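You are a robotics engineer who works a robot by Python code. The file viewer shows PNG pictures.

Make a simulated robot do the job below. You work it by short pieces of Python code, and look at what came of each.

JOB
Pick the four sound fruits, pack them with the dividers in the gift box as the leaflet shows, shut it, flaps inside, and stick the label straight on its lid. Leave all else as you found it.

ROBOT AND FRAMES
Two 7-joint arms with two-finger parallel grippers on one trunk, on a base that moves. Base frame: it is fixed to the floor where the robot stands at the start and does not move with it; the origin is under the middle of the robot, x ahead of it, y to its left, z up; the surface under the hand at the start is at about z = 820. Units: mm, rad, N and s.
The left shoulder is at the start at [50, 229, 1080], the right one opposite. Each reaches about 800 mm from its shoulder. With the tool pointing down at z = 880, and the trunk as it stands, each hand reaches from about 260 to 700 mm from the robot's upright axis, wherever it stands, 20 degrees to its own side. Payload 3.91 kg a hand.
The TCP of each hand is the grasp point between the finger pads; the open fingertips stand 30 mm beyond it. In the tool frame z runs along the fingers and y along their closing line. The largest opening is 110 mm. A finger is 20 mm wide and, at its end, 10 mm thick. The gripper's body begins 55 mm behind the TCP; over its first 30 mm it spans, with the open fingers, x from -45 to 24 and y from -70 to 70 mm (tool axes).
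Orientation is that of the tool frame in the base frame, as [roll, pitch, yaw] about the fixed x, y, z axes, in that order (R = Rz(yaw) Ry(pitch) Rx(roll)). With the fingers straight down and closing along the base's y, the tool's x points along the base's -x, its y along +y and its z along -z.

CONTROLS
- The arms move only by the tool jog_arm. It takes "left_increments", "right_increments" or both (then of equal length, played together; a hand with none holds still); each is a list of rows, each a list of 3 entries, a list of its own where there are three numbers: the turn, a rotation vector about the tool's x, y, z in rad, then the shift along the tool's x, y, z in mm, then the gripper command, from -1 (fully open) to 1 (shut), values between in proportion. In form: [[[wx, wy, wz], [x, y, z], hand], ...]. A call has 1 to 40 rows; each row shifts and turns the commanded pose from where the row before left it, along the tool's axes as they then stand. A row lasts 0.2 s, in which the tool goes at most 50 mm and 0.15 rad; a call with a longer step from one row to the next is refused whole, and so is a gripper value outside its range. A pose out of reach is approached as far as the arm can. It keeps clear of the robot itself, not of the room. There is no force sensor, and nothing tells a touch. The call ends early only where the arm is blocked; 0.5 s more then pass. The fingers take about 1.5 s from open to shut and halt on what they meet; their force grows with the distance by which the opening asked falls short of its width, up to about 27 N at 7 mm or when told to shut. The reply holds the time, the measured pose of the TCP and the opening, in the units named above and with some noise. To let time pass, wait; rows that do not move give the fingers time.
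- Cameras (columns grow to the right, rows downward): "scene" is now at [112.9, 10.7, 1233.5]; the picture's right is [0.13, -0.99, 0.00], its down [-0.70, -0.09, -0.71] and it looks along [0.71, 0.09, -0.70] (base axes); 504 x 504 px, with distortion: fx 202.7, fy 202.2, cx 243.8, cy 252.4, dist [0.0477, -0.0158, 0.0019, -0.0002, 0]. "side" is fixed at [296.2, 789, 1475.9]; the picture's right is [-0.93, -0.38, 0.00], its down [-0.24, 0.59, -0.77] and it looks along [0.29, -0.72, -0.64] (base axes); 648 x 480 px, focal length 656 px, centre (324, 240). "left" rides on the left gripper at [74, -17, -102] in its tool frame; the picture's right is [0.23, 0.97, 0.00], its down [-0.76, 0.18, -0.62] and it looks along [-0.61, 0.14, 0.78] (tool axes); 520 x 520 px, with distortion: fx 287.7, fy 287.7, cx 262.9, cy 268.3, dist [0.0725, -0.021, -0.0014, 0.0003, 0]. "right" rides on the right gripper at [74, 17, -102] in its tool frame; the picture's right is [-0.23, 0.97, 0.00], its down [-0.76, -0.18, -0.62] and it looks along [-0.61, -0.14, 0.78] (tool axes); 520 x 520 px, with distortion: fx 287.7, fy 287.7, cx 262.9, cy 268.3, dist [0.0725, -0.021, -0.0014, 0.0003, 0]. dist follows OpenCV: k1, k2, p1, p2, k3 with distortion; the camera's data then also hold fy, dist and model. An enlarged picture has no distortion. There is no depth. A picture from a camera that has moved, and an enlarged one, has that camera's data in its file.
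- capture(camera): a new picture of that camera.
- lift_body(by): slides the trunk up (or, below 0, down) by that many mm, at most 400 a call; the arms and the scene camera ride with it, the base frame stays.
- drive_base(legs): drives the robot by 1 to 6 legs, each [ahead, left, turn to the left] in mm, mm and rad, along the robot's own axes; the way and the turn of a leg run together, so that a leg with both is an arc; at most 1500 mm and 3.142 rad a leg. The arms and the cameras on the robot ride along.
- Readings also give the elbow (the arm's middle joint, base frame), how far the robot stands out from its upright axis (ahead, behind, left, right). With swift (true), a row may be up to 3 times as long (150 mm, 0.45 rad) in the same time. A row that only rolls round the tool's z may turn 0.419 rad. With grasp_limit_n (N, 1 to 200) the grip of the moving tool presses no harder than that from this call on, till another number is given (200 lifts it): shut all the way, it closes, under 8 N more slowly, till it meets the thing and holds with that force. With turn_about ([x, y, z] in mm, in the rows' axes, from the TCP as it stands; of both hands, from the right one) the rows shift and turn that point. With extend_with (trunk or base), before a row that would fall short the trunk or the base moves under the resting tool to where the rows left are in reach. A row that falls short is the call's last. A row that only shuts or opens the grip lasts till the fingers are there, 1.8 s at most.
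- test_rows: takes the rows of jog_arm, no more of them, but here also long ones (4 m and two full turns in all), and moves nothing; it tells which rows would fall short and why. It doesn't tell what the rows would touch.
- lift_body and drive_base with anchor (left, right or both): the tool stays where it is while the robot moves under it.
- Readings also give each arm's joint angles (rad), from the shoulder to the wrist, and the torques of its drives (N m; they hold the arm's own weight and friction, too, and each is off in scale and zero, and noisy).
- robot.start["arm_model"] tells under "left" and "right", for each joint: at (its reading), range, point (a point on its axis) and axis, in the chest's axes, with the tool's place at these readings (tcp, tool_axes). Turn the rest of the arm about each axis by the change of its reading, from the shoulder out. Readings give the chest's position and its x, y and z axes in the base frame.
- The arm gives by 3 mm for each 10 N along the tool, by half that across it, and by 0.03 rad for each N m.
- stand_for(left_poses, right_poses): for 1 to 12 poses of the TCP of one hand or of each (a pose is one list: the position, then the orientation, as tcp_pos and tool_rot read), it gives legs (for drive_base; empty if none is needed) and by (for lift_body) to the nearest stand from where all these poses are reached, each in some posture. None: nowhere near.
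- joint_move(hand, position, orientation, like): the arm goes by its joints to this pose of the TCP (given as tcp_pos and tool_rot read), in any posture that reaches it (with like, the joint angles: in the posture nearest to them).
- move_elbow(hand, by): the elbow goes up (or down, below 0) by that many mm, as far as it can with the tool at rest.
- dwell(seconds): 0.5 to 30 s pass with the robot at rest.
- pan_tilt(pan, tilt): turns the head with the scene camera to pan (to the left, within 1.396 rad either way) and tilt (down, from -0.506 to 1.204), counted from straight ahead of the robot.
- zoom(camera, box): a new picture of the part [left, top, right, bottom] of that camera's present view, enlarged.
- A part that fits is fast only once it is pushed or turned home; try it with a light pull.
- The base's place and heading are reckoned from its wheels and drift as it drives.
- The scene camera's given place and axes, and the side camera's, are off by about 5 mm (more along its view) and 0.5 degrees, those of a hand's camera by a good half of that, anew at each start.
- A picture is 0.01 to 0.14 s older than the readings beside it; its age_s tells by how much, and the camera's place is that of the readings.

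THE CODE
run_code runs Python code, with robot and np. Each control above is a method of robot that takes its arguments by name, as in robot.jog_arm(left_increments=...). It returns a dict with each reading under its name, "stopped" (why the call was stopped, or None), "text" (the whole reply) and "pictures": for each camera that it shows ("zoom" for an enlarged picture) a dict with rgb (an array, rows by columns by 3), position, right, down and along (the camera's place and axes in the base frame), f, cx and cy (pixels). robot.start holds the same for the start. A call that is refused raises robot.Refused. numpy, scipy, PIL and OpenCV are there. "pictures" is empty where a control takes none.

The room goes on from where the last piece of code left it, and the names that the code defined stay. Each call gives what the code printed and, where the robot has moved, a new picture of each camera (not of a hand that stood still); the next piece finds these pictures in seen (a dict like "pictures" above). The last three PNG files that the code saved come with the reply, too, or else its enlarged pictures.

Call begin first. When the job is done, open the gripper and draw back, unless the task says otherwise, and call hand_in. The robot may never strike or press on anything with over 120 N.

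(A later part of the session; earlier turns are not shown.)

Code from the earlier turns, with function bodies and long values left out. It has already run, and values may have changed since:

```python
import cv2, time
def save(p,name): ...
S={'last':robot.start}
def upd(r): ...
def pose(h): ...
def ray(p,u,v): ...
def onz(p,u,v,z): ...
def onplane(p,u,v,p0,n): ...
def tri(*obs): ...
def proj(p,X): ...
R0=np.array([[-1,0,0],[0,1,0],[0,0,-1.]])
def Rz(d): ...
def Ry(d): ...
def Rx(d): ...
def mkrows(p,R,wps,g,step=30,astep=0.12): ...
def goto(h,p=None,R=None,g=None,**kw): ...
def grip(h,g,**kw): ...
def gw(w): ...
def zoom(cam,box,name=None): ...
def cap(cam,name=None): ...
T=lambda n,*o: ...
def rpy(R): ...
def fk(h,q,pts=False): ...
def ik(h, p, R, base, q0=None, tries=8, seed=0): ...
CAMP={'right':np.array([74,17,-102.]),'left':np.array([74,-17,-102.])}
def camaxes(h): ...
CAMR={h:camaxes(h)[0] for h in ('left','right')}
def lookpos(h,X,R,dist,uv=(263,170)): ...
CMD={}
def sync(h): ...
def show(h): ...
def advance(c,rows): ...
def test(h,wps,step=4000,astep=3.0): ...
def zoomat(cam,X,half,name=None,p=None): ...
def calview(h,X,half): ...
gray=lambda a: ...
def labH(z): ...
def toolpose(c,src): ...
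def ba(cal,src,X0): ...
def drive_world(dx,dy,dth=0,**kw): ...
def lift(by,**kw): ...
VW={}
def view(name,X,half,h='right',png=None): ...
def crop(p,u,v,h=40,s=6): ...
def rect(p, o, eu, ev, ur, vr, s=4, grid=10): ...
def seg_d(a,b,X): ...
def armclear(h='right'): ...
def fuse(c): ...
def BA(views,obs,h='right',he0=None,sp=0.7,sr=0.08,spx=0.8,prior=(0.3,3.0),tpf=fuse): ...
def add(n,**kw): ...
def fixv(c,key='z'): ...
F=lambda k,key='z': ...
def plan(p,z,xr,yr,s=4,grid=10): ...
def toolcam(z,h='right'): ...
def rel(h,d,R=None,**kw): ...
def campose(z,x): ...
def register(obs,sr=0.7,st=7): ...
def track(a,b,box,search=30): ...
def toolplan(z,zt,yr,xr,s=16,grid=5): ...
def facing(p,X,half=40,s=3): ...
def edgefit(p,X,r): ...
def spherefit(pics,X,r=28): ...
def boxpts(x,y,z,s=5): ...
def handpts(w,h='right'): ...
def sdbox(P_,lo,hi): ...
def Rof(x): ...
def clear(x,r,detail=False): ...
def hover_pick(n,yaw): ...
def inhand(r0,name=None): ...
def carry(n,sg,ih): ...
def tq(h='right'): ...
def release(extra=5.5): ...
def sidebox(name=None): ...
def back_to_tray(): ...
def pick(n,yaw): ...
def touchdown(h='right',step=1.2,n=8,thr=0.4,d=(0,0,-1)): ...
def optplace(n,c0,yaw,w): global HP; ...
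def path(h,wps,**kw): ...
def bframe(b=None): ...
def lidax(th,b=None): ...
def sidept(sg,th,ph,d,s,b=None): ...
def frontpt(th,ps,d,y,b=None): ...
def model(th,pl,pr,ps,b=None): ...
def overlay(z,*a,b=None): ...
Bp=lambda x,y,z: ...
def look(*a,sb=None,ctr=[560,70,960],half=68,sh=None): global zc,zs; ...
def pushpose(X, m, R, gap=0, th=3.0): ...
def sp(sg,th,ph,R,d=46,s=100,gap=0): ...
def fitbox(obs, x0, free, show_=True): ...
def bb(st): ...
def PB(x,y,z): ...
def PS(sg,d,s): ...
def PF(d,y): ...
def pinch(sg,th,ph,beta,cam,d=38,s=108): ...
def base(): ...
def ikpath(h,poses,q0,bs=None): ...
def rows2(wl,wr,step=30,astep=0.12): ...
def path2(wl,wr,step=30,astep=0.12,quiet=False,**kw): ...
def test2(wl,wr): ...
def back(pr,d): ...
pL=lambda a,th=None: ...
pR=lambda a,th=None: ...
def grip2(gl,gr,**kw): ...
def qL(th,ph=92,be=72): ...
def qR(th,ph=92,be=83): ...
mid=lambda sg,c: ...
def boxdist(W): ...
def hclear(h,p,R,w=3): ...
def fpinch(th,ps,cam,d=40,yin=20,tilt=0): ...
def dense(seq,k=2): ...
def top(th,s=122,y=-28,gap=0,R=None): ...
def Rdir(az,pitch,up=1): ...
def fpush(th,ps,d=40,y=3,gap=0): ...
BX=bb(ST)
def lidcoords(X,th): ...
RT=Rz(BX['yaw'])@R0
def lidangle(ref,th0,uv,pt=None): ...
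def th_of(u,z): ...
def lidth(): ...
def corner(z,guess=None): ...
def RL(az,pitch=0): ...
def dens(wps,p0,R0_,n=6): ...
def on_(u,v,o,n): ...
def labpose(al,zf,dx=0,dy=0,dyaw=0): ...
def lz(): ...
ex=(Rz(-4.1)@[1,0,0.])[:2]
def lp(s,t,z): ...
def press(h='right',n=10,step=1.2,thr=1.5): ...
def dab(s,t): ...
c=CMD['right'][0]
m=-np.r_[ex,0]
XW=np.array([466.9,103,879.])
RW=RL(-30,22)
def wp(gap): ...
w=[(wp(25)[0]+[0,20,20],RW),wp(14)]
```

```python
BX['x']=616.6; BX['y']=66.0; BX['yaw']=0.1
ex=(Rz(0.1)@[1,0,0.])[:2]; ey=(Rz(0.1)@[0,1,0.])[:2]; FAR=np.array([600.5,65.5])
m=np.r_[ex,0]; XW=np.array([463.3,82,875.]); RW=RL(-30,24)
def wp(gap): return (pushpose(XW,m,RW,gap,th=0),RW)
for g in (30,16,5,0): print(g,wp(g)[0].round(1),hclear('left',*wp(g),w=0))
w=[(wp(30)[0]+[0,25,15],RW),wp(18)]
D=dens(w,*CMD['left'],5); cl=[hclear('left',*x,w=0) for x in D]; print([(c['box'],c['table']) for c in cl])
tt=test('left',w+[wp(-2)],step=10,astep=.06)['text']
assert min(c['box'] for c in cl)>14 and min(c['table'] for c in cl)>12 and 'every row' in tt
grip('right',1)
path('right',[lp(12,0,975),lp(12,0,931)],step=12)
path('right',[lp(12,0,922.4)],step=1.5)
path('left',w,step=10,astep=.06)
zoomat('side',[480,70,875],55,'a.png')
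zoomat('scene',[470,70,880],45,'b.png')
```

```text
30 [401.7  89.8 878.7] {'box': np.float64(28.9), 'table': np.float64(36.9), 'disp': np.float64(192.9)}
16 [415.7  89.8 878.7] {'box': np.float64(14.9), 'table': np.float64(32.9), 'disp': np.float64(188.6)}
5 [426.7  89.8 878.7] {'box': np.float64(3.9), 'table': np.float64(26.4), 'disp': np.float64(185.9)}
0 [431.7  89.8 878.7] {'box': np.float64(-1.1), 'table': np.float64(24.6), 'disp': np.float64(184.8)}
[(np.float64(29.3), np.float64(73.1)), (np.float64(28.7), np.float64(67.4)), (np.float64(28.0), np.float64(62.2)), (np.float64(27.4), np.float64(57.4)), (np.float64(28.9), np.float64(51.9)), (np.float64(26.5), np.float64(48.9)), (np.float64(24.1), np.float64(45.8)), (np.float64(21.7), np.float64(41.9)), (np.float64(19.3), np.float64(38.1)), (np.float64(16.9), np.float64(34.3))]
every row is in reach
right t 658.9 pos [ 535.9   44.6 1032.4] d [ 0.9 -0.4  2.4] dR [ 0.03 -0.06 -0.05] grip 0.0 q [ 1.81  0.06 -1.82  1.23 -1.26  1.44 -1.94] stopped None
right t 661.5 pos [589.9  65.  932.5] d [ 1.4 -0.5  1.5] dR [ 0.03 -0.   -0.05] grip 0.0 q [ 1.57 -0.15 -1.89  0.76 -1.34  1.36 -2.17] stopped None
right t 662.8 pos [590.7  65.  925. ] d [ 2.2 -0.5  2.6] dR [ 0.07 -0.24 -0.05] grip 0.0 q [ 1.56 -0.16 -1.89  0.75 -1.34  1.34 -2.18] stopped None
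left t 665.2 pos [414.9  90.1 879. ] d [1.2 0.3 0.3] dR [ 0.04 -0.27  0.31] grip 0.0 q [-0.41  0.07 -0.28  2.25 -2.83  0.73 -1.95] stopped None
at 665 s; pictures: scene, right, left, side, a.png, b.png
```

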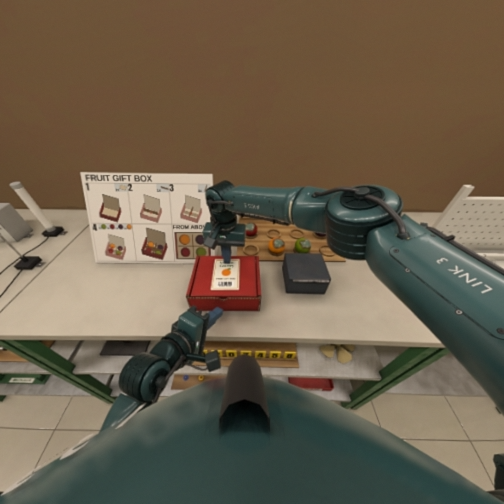

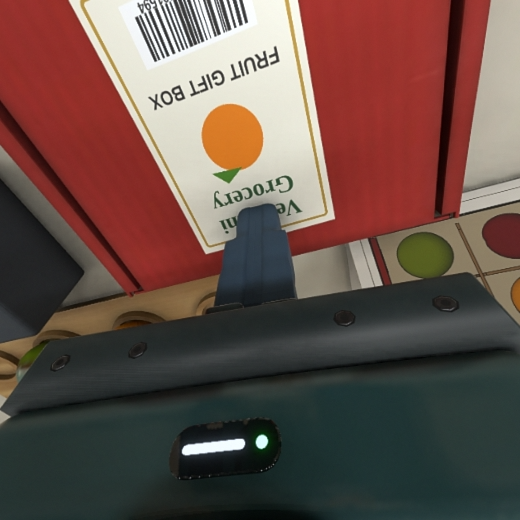

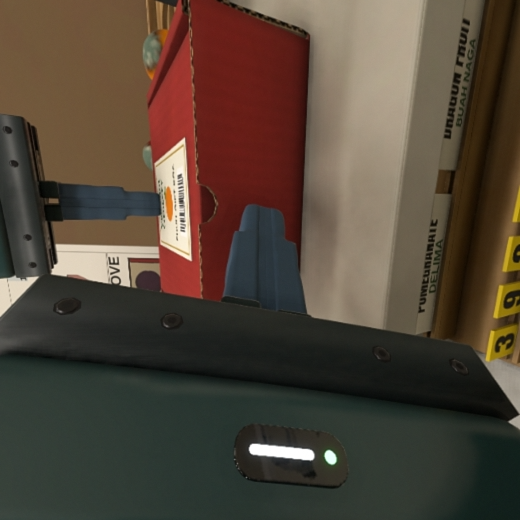

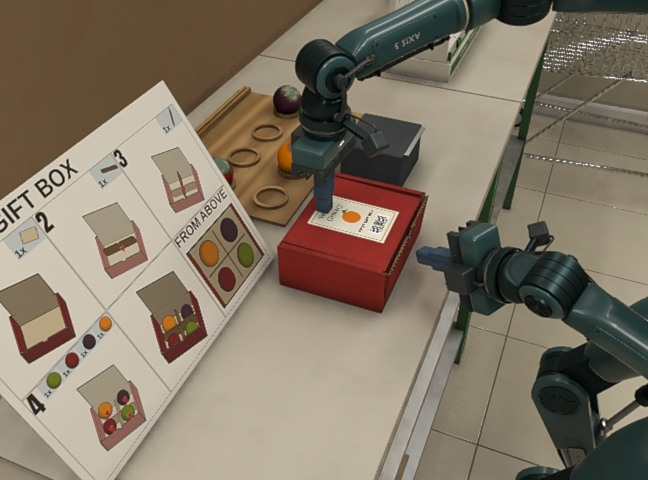

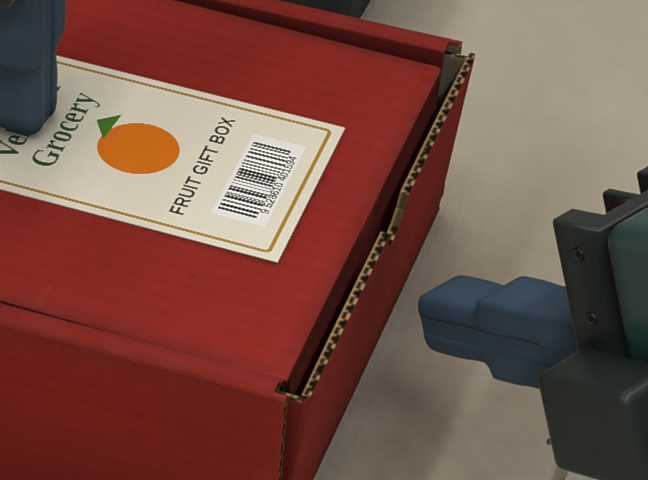

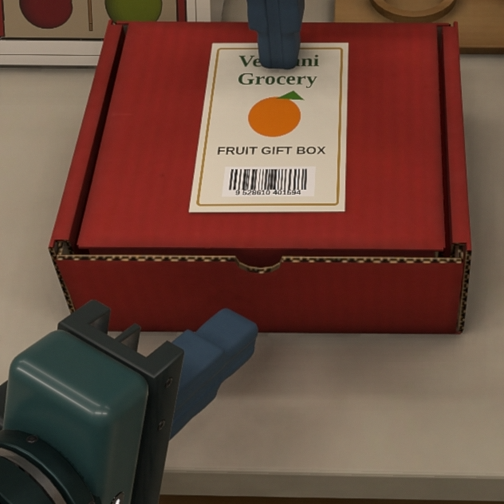

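```python
ims=[]
path('left',[wp(7)],step=3); t0=tq('left')
for g in (4,2,0.5):
    r=path('left',[wp(g)],step=1.5); print((tq('left')-t0).round(2))
    ims.append(zoomat('side',[480,70,875],55)['rgb'][:,230:560])
save(np.hstack(ims),'a.png')
zoomat('scene',[470,70,880],45,'b.png')
```

```text
left t 666.3 pos [425.6  89.2 878.5] d [ 0.9 -0.6 -0.2] dR [ 0.04 -0.27  0.31] grip 0.0 q [-0.37  0.06 -0.27  2.22 -2.83  0.74 -1.95] stopped None
left t 667.5 pos [428.5  88.9 877.8] d [ 0.8 -0.9 -0.9] dR [ 0.02 -0.19  0.31] grip 0.0 q [-0.36  0.06 -0.27  2.22 -2.83  0.75 -1.94] stopped None
[ 1.81 -0.97  0.12  1.49 -0.21 -0.52  0.02]
left t 668.0 pos [429.8  89.2 877.4] d [ 0.1 -0.6 -1.3] dR [-0.05 -0.08  0.31] grip 0.0 q [-0.35  0.07 -0.27  2.22 -2.82  0.75 -1.94] stopped None
[ 2.38 -0.69  0.21  1.42 -0.08 -0.75 -0.05]
left t 668.5 pos [432.1  89.7 878.9] d [ 0.9 -0.1  0.2] dR [-0.08 -0.13  0.31] grip 0.0 q [-0.34  0.07 -0.27  2.21 -2.82  0.75 -1.94] stopped None
[ 2.3  -0.7   0.33  0.83 -0.09 -0.73 -0.06]
at 669 s; pictures: scene, left, side, a.png, b.png
```

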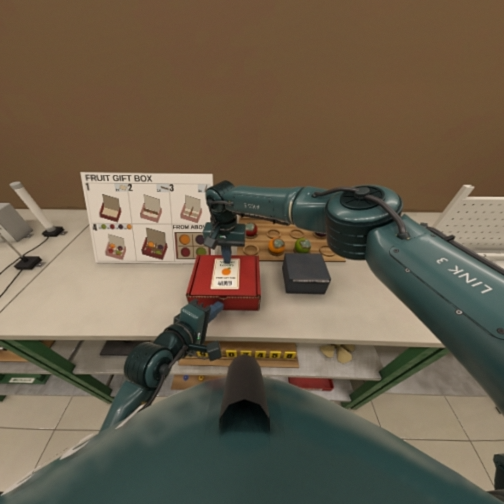

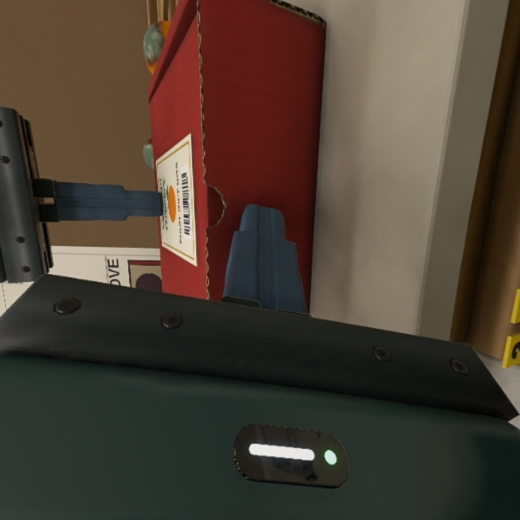

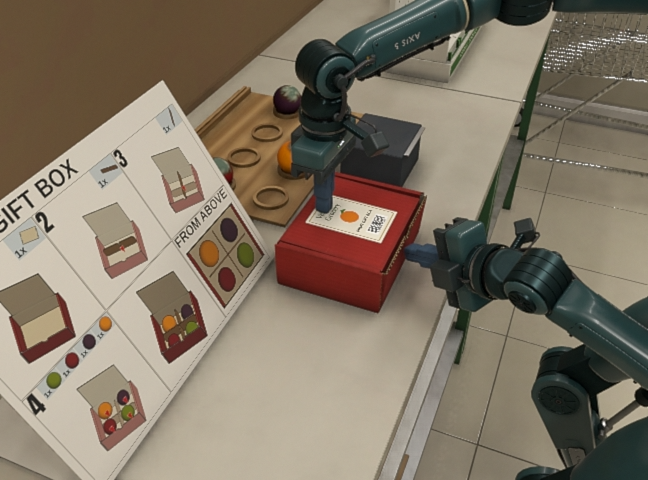

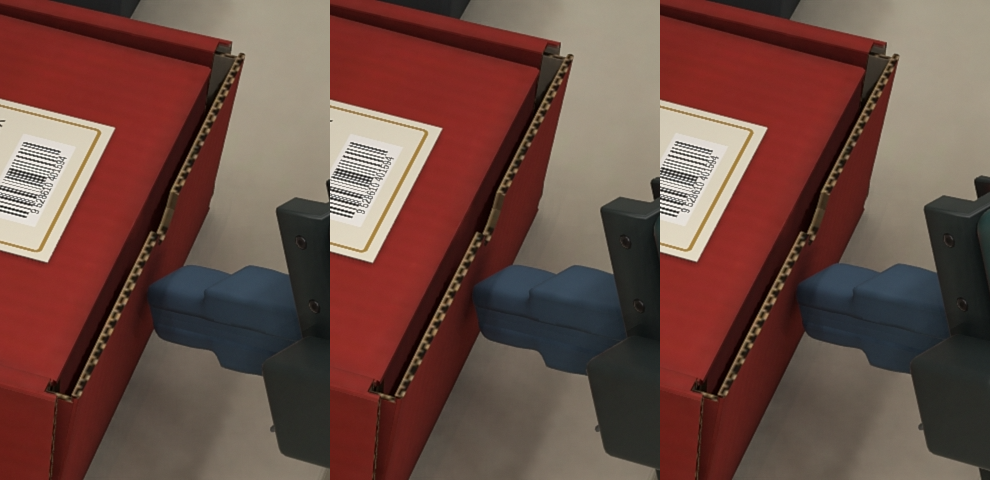

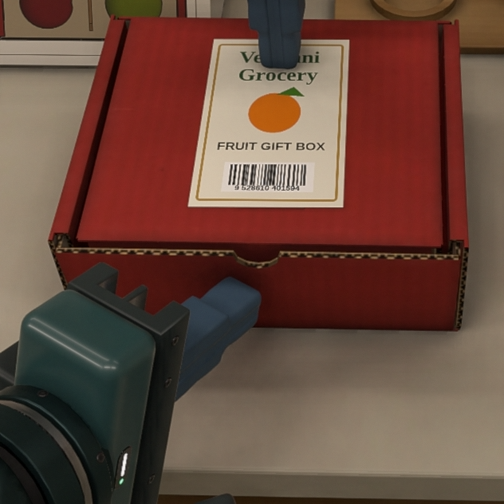

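```python
path('left',[wp(10)],step=3)
rel('right',[0,0,12],step=3)
path('left',[(wp(30)[0]+[0,40,15],RW),(np.array([400,230,930.]),RL(-35,15))],step=15,astep=.06)
path('right',[(np.array([575,55,985.]),R0)],step=15)
grip('right',-1)
Rv=Ry(18)@R0   # camera leans to look straight down into the gap
print(Rv@CAMR['right'][:,2], Rv@CAMP['right'])
```

```text
left t 669.5 pos [423.7  89.1 879.3] d [ 2.  -0.7  0.6] dR [-0.05 -0.21  0.37] grip 0.0 q [-0.37  0.07 -0.28  2.23 -2.83  0.74 -1.94] stopped None
right t 670.8 pos [589.5  65.7 934.2] d [ 1.   0.2 -0.2] dR [ 0.02 -0.17 -0.16] grip 0.0 q [ 1.58 -0.16 -1.88  0.76 -1.34  1.36 -2.18] stopped None
left t 674.3 pos [399.9 228.9 930.9] d [-0.1 -1.1  0.9] dR [-0.23 -0.02  0.15] grip 0.0 q [-0.6   0.77  0.06  2.31 -1.95  0.31 -2.13] stopped None
right t 675.6 pos [576.6  55.8 985.5] d [1.6 0.8 0.5] dR [ 0.15 -0.52 -0.21] grip 0.0 q [ 1.7  -0.06 -1.87  0.96 -1.28  1.39 -2.16] stopped None
right t 677.1 pos [576.4  56.  985.7] d [1.4 1.  0.7] dR [ 0.03 -0.23 -0.15] grip 110.0 q [ 1.7  -0.06 -1.87  0.96 -1.28  1.39 -2.16] stopped None
[ 0.336 -0.141 -0.931] [-38.858  17.    119.875]
at 677 s; pictures: scene, right, left, side
```

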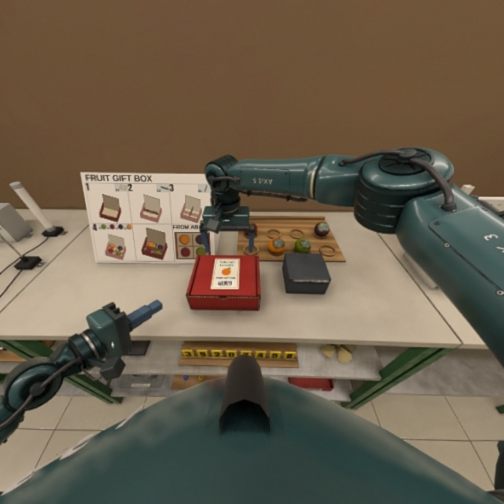

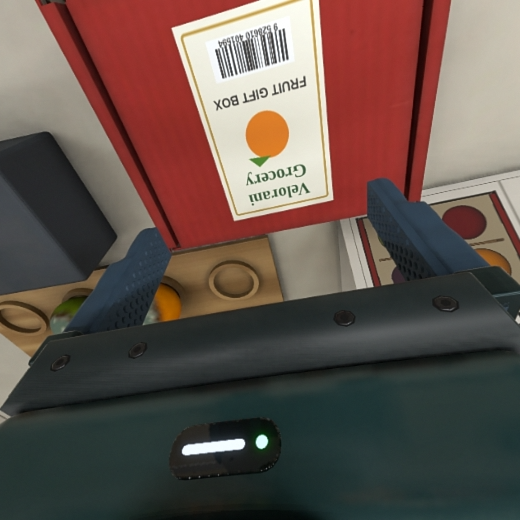

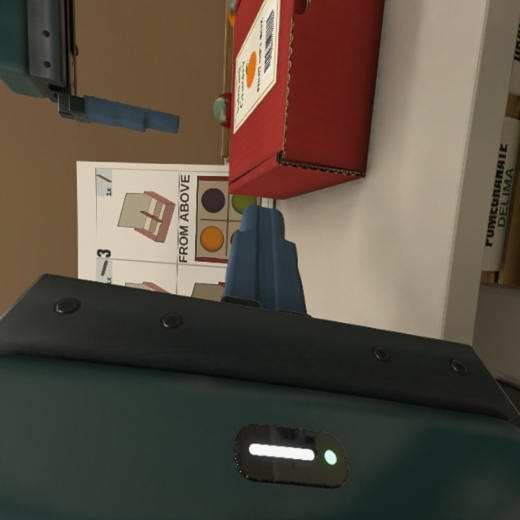

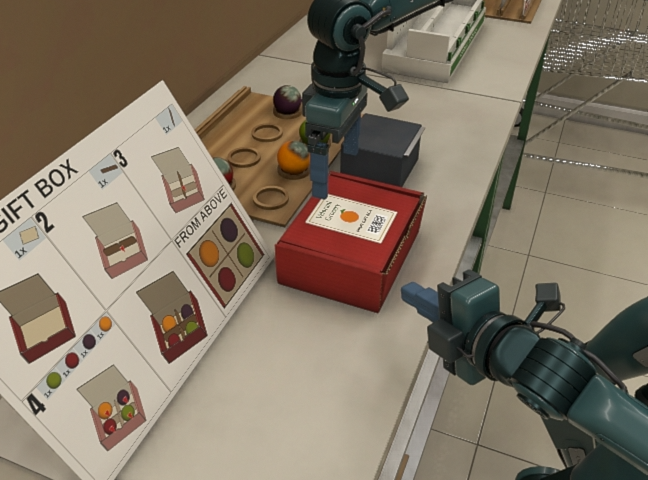

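```python
def campos(c): return (np.array(c,float)-Rv@CAMP['right'],Rv)
w=[campos([459,25,1072])]
print(hclear('right',*w[0],w=110), test('right',w+[campos([459,135,1072])],step=15,astep=.08)['text'][:100])
path('right',w,step=15,astep=.08)
view('gapR',[466,0,880],50)
path('right',[campos([459,135,1072])],step=20)
view('gapL',[466,132,880],50)
def bright(im,g=0.55): return (255*(im/255.)**g).astype(np.uint8)
save(bright(VW['gapR']['z']['rgb']),'a.png'); save(bright(VW['gapL']['z']['rgb']),'b.png')
save(bright(zoomat('left',[465,165,860],45)['rgb']),'c.png')
```

```text
every row is in reach
{'box': np.float64(30.3), 'table': np.float64(100.5), 'disp': np.float64(63.8)} every row is in reach
right t 679.0 pos [500.9   9.4 952.1] d [ 3.   1.4 -0. ] dR [ 0.03 -0.12 -0.04] grip 110.0 q [ 1.62  0.13 -1.85  1.2  -1.15  1.5  -2.12] stopped None
right t 680.7 pos [498.9 117.  952.1] d [ 1. -1. -0.] dR [-0.03 -0.12 -0.02] grip 110.0 q [ 1.57 -0.25 -1.81  0.77 -1.14  1.57 -2.15] stopped None
at 681 s; pictures: scene, right, side, a.png, b.png, c.png
```

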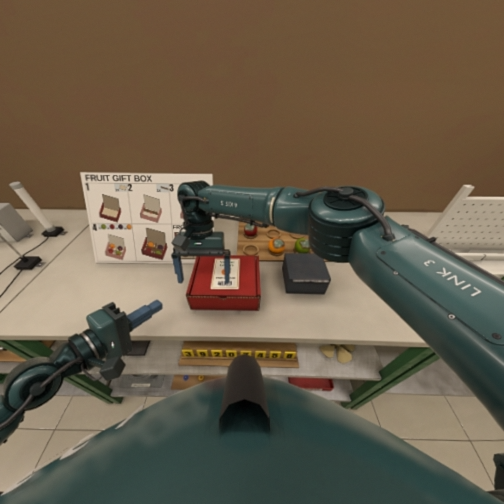

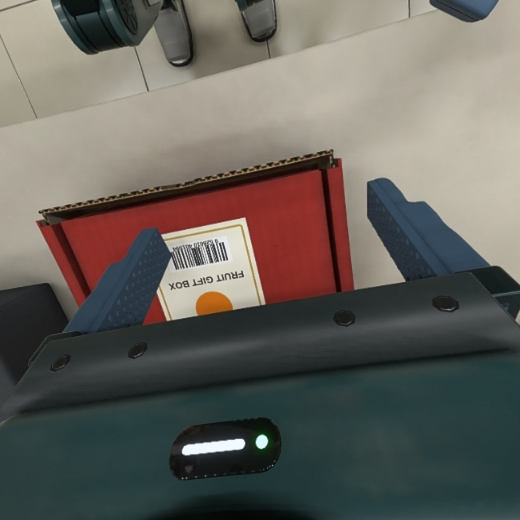

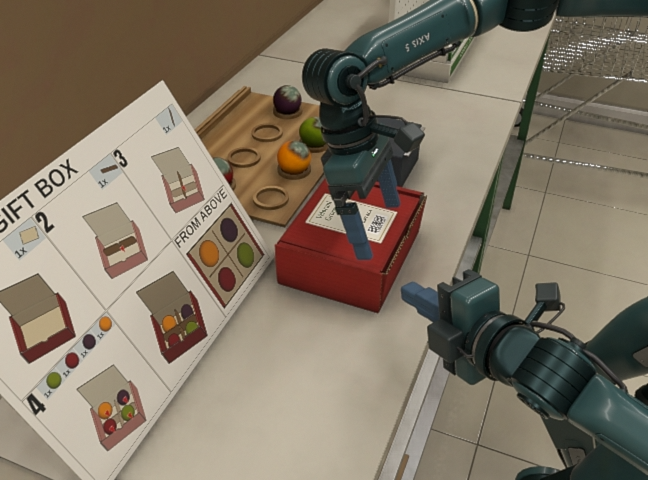

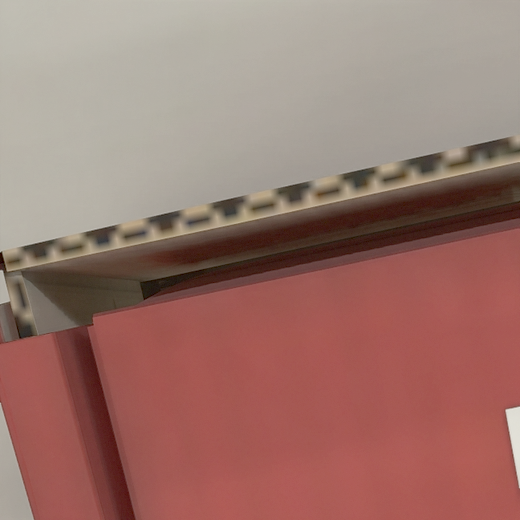

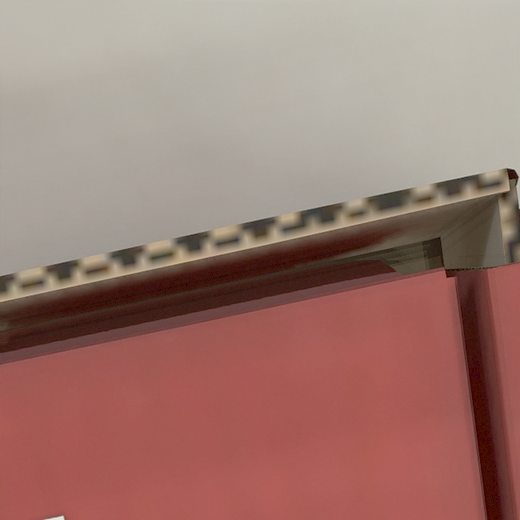

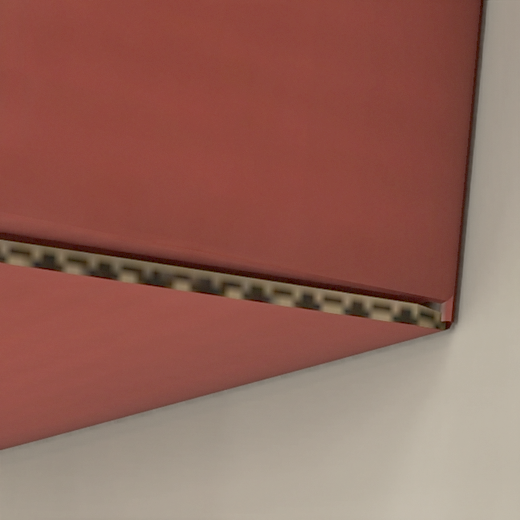

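```python
path('right',[(np.array([530,20,1030.]),R0)],step=20,astep=.08)
drive_world(14,46)
view('box5',[540,65,893],175)
save(plan(F('box5','full'),893,(440,680),(-60,190),s=3),'a.png')
print(base(),pose('left')[0],pose('right')[0])
```

```text
right t 682.4 pos [ 531.1   19.  1032.7] d [ 1.1 -1.   2.7] dR [ 0.03 -0.11 -0.21] grip 110.0 q [ 1.83  0.14 -1.84  1.33 -1.26  1.42 -2.  ] stopped None
base [53.2, 50.3, 0.007] chest [49.7, 52.5, 1188.8] None
(49.7, 52.5, np.float64(0.40107045659157625), 1188.8) [413.5 273.7 930. ] [ 544.5   65.  1030.8]
at 684 s; pictures: scene, right, left, side, a.png
```

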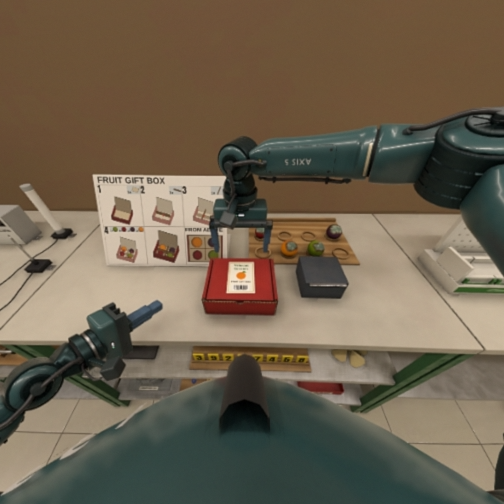

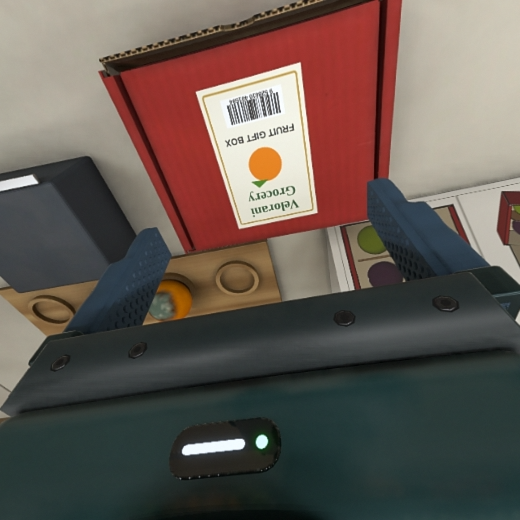

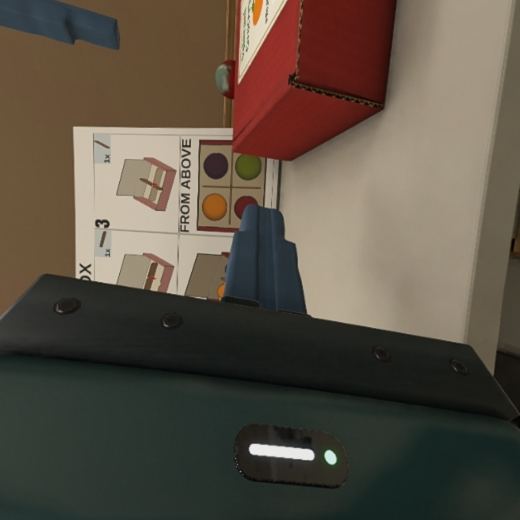

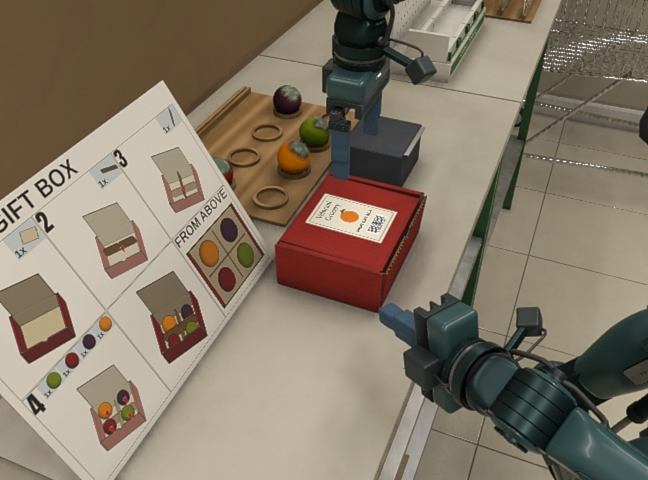

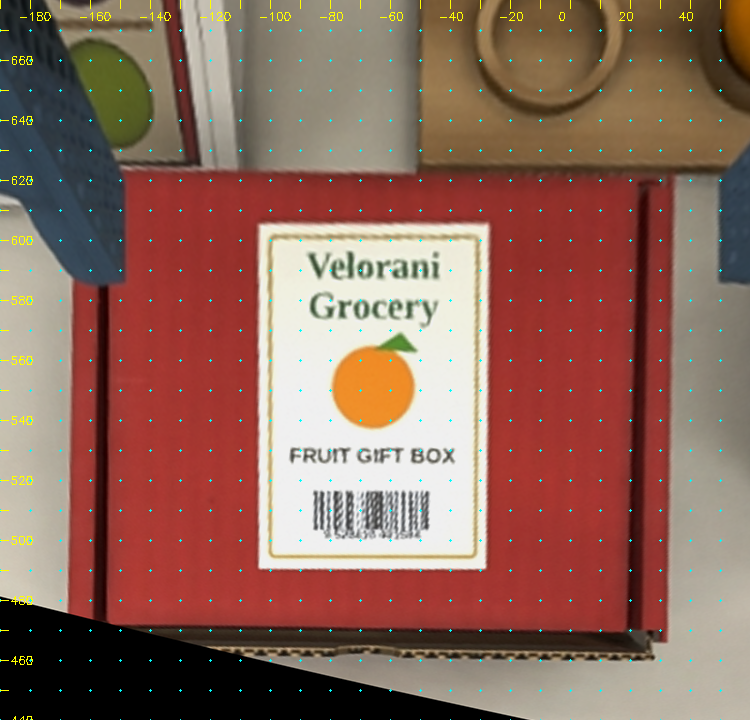

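```python
BX['x']=620.0; BX['y']=66.5; BX['yaw']=-0.5
RB=Rz(-0.5)@R0; ex=(Rz(-0.5)@[1,0,0.])[:2]; m=np.r_[ex,0]
grip('right',gw(60))
wr=[(np.array([637,66,975.]),RB),(np.array([637,66,892.]),RB)]
print([hclear('right',*x,w=60) for x in dens(wr,*CMD['right'],3)])
tt=test('right',wr,step=15)['text']; assert 'every row' in tt
XW=np.array([466.8,84,880.]); RW=RL(-45,24)
w=[(wp(30)[0]+[0,40,15],RW),wp(14)]
cl=[hclear('left',*x,w=0) for x in dens(w,*CMD['left'],5)]; print([(c['box'],c['table']) for c in cl], wp(0)[0])
tt=test('left',w+[wp(-4)],step=12,astep=.06)['text']
assert min(c['box'] for c in cl)>11 and min(c['table'] for c in cl)>12 and 'every row' in tt
path('right',wr[:1],step=20); path('right',wr[1:],step=10)
path('right',[(np.array([632.5,66,892.]),RB)],step=1.5)
path('left',w,step=12,astep=.06)
zoomat('side',[545,70,875],85,'a.png')
zoom('right',[100,100,420,420],'b.png')
```

```text
right t 686.1 pos [ 544.6   65.1 1030.8] d [0.1 0.1 0. ] dR [0. 0. 0.] grip 60.1 q [ 1.83  0.14 -1.84  1.33 -1.26  1.41 -2.  ] stopped None
[{'box': np.float64(102.2), 'table': np.float64(162.2), 'disp': np.float64(165.6)}, {'box': np.float64(86.8), 'table': np.float64(143.6), 'disp': np.float64(156.9)}, {'box': np.float64(73.1), 'table': np.float64(125.0), 'disp': np.float64(150.1)}, {'box': np.float64(56.8), 'table': np.float64(97.3), 'disp': np.float64(143.2)}, {'box': np.float64(51.3), 'table': np.float64(69.7), 'disp': np.float64(139.3)}, {'box': np.float64(47.4), 'table': np.float64(42.0), 'disp': np.float64(129.9)}]
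every row is in reach
[(np.float64(69.4), np.float64(61.1)), (np.float64(50.3), np.float64(57.3)), (np.float64(33.4), np.float64(53.4)), (np.float64(29.7), np.float64(49.6)), (np.float64(29.4), np.float64(45.8)), (np.float64(25.9), np.float64(42.0)), (np.float64(22.7), np.float64(38.4)), (np.float64(19.4), np.float64(35.0)), (np.float64(16.1), np.float64(31.8)), (np.float64(12.9), np.float64(28.8))] [438.323  99.616 883.953]
every row is in reach
right t 687.8 pos [636.1  65.3 975.5] d [-0.9 -0.7  0.5] dR [0.04 0.34 0.12] grip 60.1 q [ 1.63 -0.1  -1.86  0.68 -1.3   1.44 -2.37] stopped None
right t 690.0 pos [637.6  64.7 892.5] d [ 0.6 -1.3  0.5] dR [-0.03  0.    0.01] grip 60.1 q [ 1.48 -0.14 -1.9   0.57 -1.35  1.32 -2.42] stopped None
right t 690.7 pos [633.2  66.1 892.3] d [0.7 0.1 0.3] dR [-0.03  0.    0.01] grip 60.0 q [ 1.48 -0.13 -1.9   0.61 -1.36  1.32 -2.4 ] stopped None
left t 695.1 pos [423.7 101.7 884.3] d [-0.6  2.   0.3] dR [-0.23  0.01  0.13] grip 0.0 q [-0.25  0.28 -0.39  2.21 -2.6   0.77 -1.98] stopped None
at 695 s; pictures: scene, right, left, side, a.png, b.png
```

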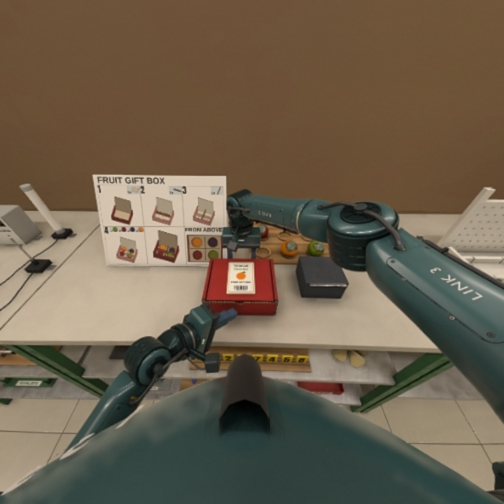

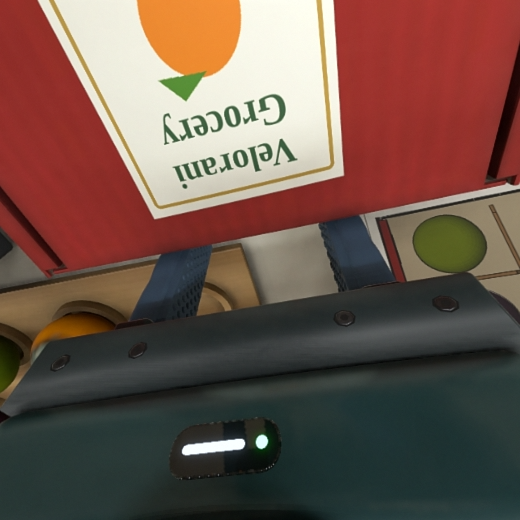

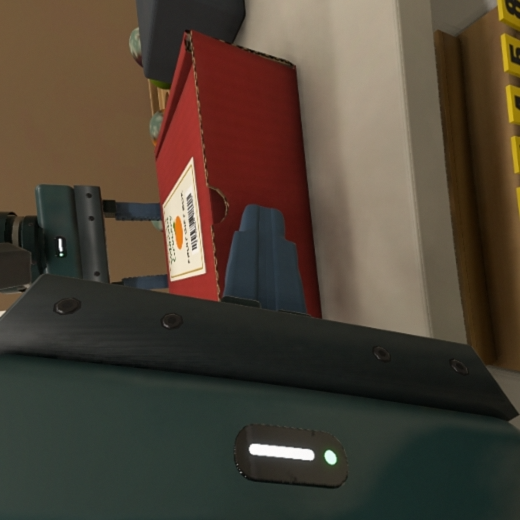

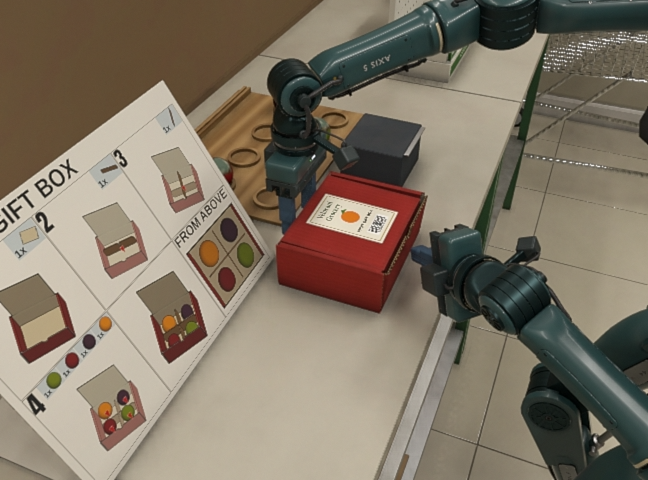

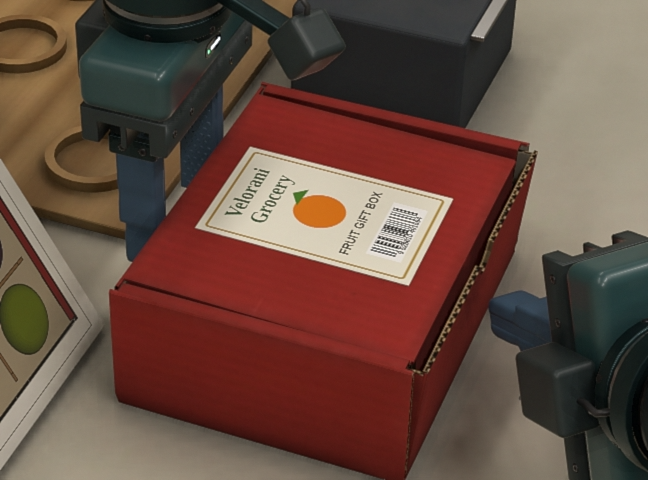

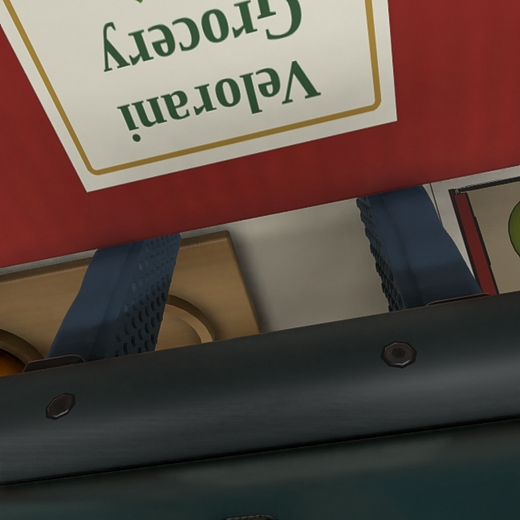

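```python
def force(h,dt):
    q=S['last'][h+'_joint angles']; pos,Rt,P_,A_=fk(h,q,True); tip=pos+30*Rt[:,2]
    J=np.array([np.cross(A_[i],tip-P_[i]) for i in range(7)])/1000
    return np.linalg.lstsq(J,dt,rcond=None)[0]
path('left',[wp(9)],step=2.5); t0=tq('left'); t1=tq('right'); ims=[]
for g in (5,3.5,2,0.5,-1,-2.5):
    r=path('left',[wp(g)],step=1.5,quiet=True); f=force('left',tq('left')-t0)
    print(g,r['left_tcp_pos'],r['right_tcp_pos'],f.round(1),force('right',tq('right')-t1).round(1))
    ims.append(zoomat('side',[466,160,885],16)['rgb'][90:390,170:490])
    if np.linalg.norm(f)>15: break
while len(ims)<6: ims.append(ims[-1]*0)
save(np.vstack([np.hstack(ims[:3]),np.hstack(ims[3:])]),'a.png')
zoomat('side',[545,70,875],85,'b.png')
```

```text
left t 695.7 pos [429.3 101.8 884.9] d [-0.   2.1  0.9] dR [-0.23  0.01  0.13] grip 0.0 q [-0.23  0.28 -0.39  2.2  -2.59  0.77 -1.97] stopped None
5 [431.7, 100.8, 884.4] [632.3, 66.2, 892.5] [ 1.5  0.2 -0.3] [-0.1  0.3 -0.5]
3.5 [433.3, 100.9, 884.3] [632.9, 65.9, 892.5] [1.6 1.9 0.2] [-3.2  1.   1.1]
2 [436.0, 100.9, 886.7] [633.0, 66.0, 892.5] [ 1.8  2.4 -1.5] [-2.6  0.9 -0. ]
0.5 [435.2, 101.3, 884.7] [633.0, 66.1, 892.5] [ 5.2  1.4 -2.2] [-2.9  0.6  0.3]
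-1 [437.7, 101.4, 885.1] [633.0, 66.1, 892.5] [ 4.4 -0.7 -2.1] [-3.1  0.6  0.4]
-2.5 [440.0, 101.2, 884.9] [633.0, 66.1, 892.5] [ 4.7  0.6 -1.5] [-3.6  0.6  0.5]
at 699 s; pictures: scene, left, side, a.png, b.png
```

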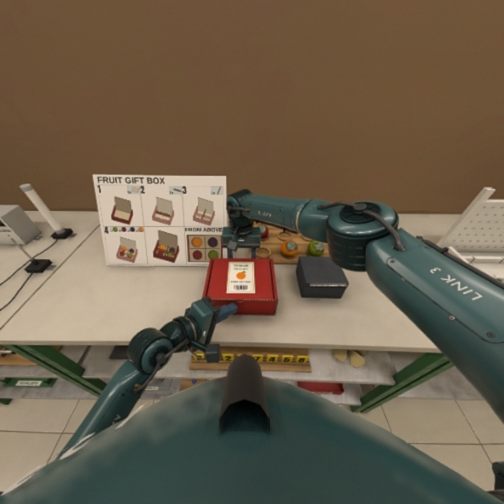

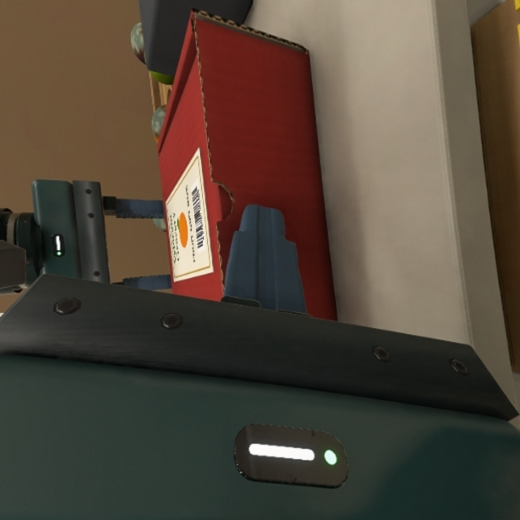

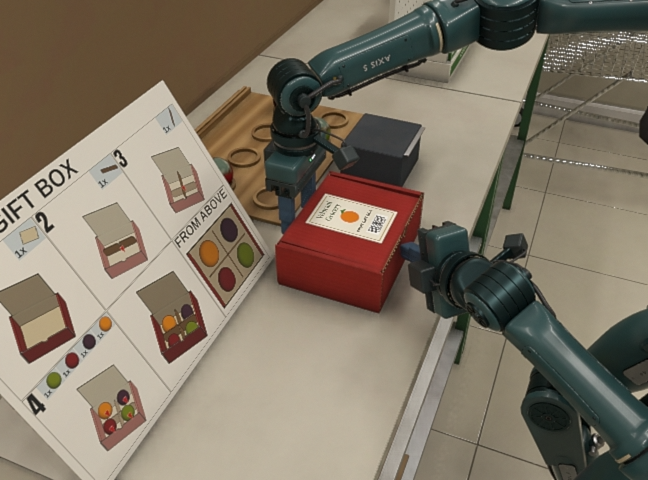

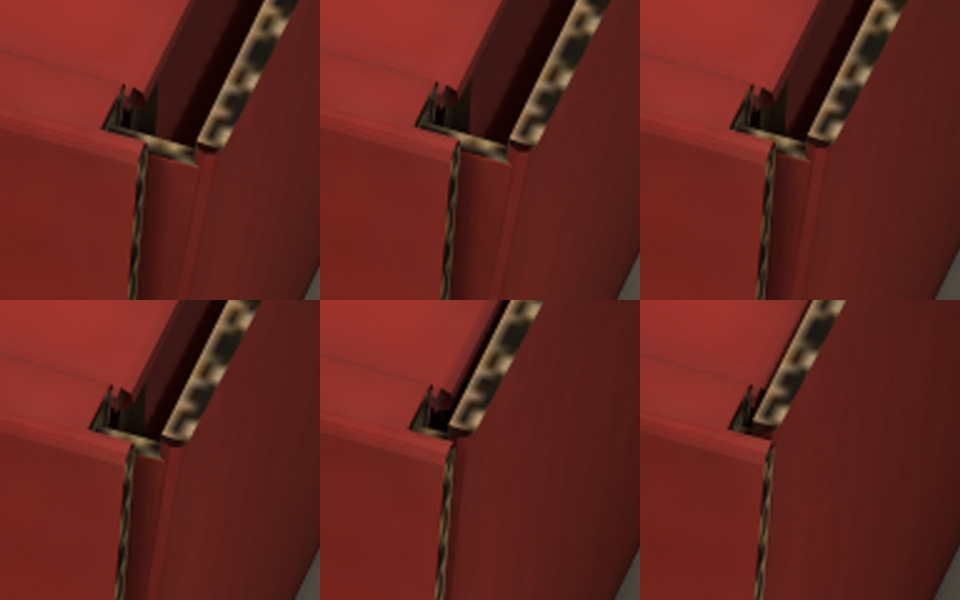

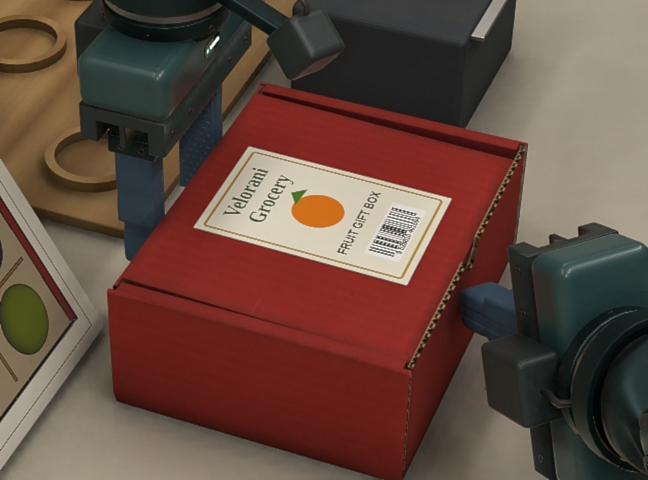

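```python
r=path('left',[wp(-3.5)],step=1,quiet=True); print(force('left',tq('left')-t0).round(1))
robot.dwell(seconds=1.5)
i1=zoomat('side',[466,160,885],16)['rgb'][90:390,170:490]
path('left',[wp(12)],step=3)
robot.dwell(seconds=2)
i2=zoomat('side',[466,160,885],16)['rgb'][90:390,170:490]
save(np.hstack([i1,i2]),'a.png')
path('left',[(wp(30)[0]+[0,40,15],RW),(np.array([410,290,950.]),RL(-35,15))],step=15,astep=.06)
p,R=CMD['right']
path('right',[(p+[4,0,0],R)],step=2)
path('right',[(p+[4,0,85],R),(np.array([520,60,1030.]),RB)],step=15)
grip('right',-1)
view('fin1',[540,65,893],175)
save(plan(F('fin1','full'),894,(440,660),(-60,190),s=3),'b.png')
zoomat('side',[545,70,875],75,'c.png')
```

```text
[ 6.2  0.6 -1.7]
left t 702.7 pos [425.7 100.9 884.6] d [-0.6  1.2  0.6] dR [-0.07  0.01 -0.05] grip 0.0 q [-0.24  0.27 -0.39  2.2  -2.58  0.78 -1.98] stopped None
left t 708.7 pos [410.  289.6 950.9] d [ 0.  -0.4  0.9] dR [ 0.06 -0.01  0.1 ] grip 0.0 q [-0.67  0.81  0.18  2.35 -1.84  0.33 -2.16] stopped None
right t 709.5 pos [635.7  64.8 893.6] d [-0.8 -1.2  1.6] dR [-0.15  0.06  0.07] grip 59.8 q [ 1.48 -0.14 -1.9   0.59 -1.35  1.32 -2.41] stopped None
right t 712.9 pos [ 520.1   60.1 1030.2] d [0.1 0.1 0.2] dR [-0.03 -0.11  0.06] grip 59.8 q [ 1.84  0.19 -1.83  1.46 -1.28  1.4  -1.91] stopped None
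right t 713.9 pos [ 520.4   60.4 1030.2] d [0.4 0.4 0.2] dR [-0.03  0.    0.06] grip 110.2 q [ 1.84  0.19 -1.83  1.46 -1.28  1.4  -1.91] stopped None
at 714 s; pictures: scene, right, left, side, a.png, b.png, c.png
```

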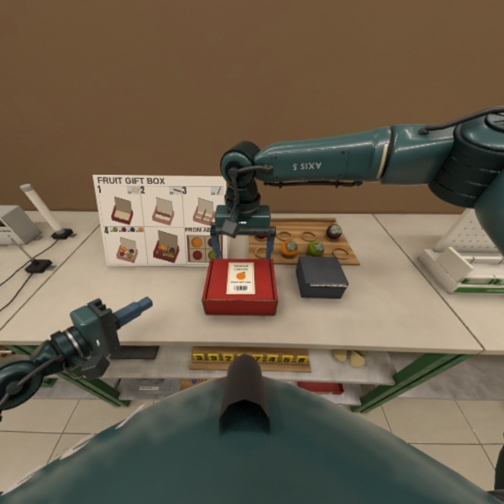

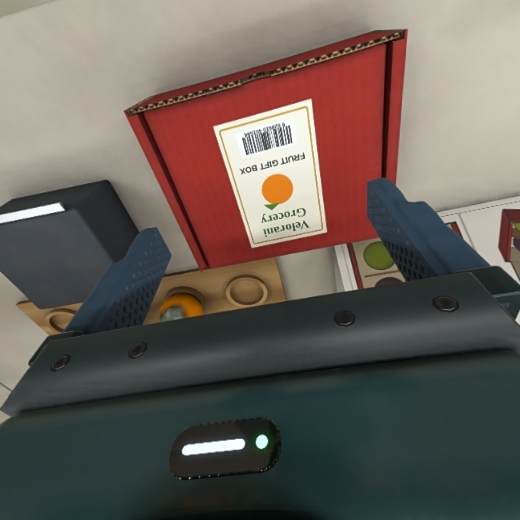

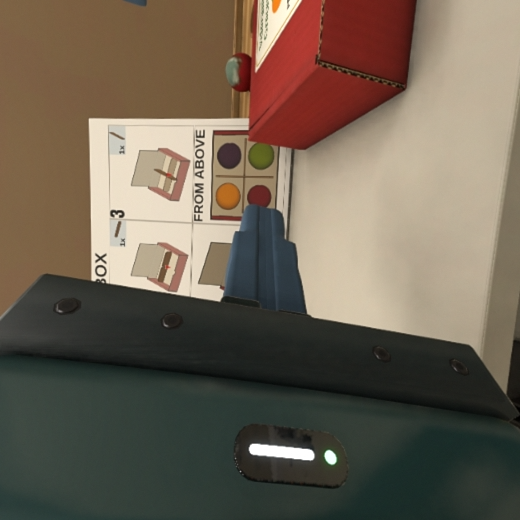

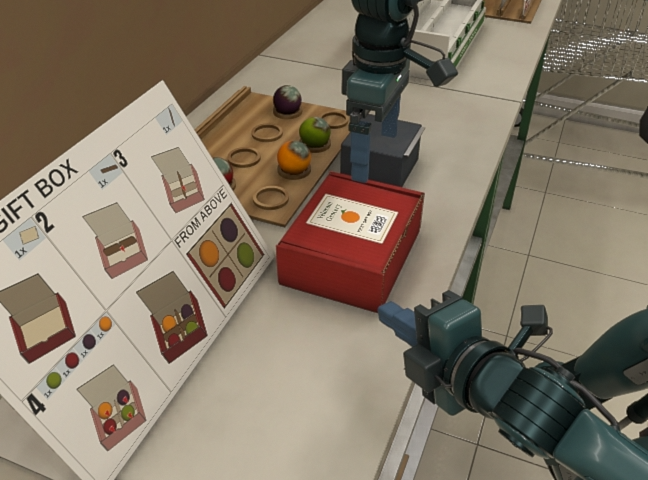

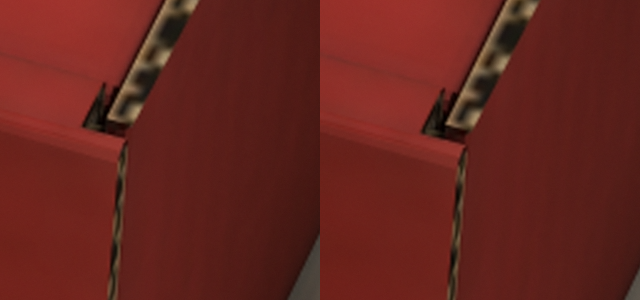

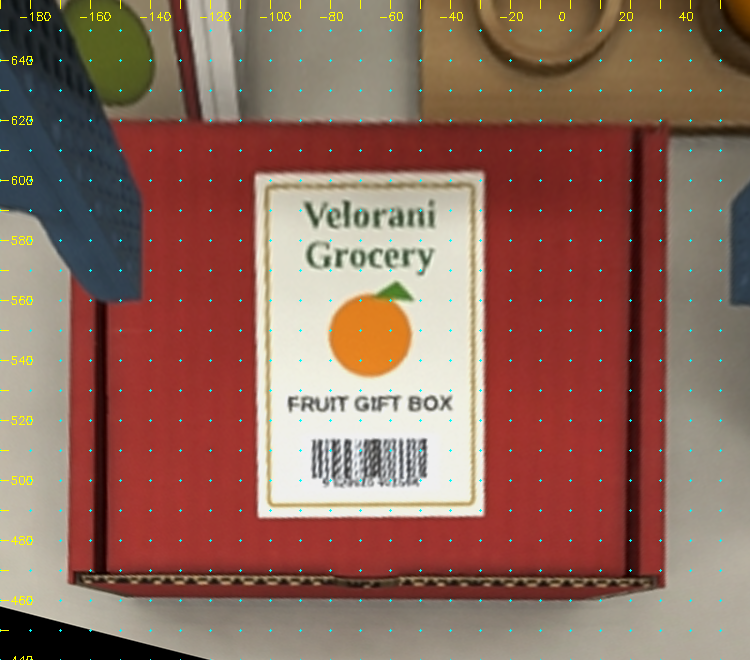

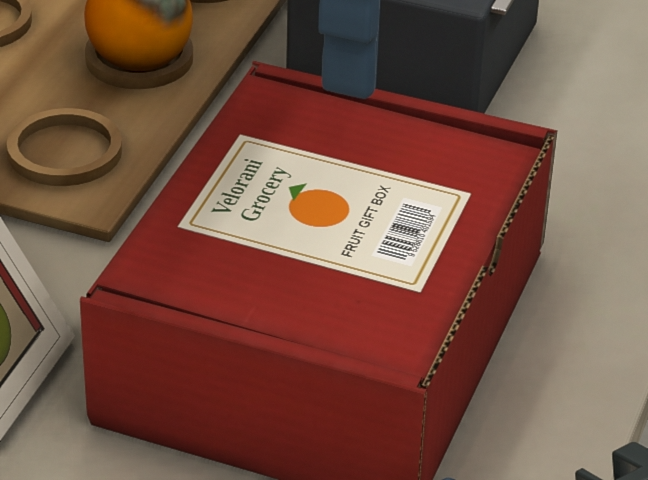

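```python
path('left',[(np.array([400,380,1000.]),RL(-20,15))],step=20,astep=.08)
grip('left',-1)
path('right',[(np.array([440,-200,1080.]),R0)],step=30)
a=zoomat('side',[545,70,875],75)['rgb']
robot.dwell(seconds=10)
b=zoomat('side',[545,70,875],75,'a.png')['rgb']
print('change over 10 s',np.abs(cv2.GaussianBlur(a,(0,0),2).astype(int)-cv2.GaussianBlur(b,(0,0),2)).max())
s0=robot.start['pictures']['side']['rgb']; s1=cap('side')['rgb']
save(np.hstack([s0,s1]),'b.png')
zoomat('scene',[580,20,870],100,'c.png')
```

```text
left t 715.6 pos [ 400.3  381.  1000.2] d [0.3 1.  0.2] dR [ 0.   -0.16  0.11] grip 0.0 q [-0.86  0.68  0.59  2.42 -1.86  0.41 -1.98] stopped None
left t 717.3 pos [ 400.5  381.2 1000.2] d [0.5 1.2 0.2] dR [ 0.   -0.16  0.11] grip 110.0 q [-0.86  0.68  0.59  2.42 -1.86  0.41 -1.98] stopped None
right t 719.8 pos [ 441.1 -201.3 1081.5] d [ 1.1 -1.3  1.5] dR [ 0.15 -0.29  0.09] grip 110.2 q [ 2.08  1.06 -1.89  2.06 -1.3   1.57 -2.18] stopped None
change over 10 s 11
at 730 s; pictures: scene, right, left, side, a.png, b.png, c.png
```

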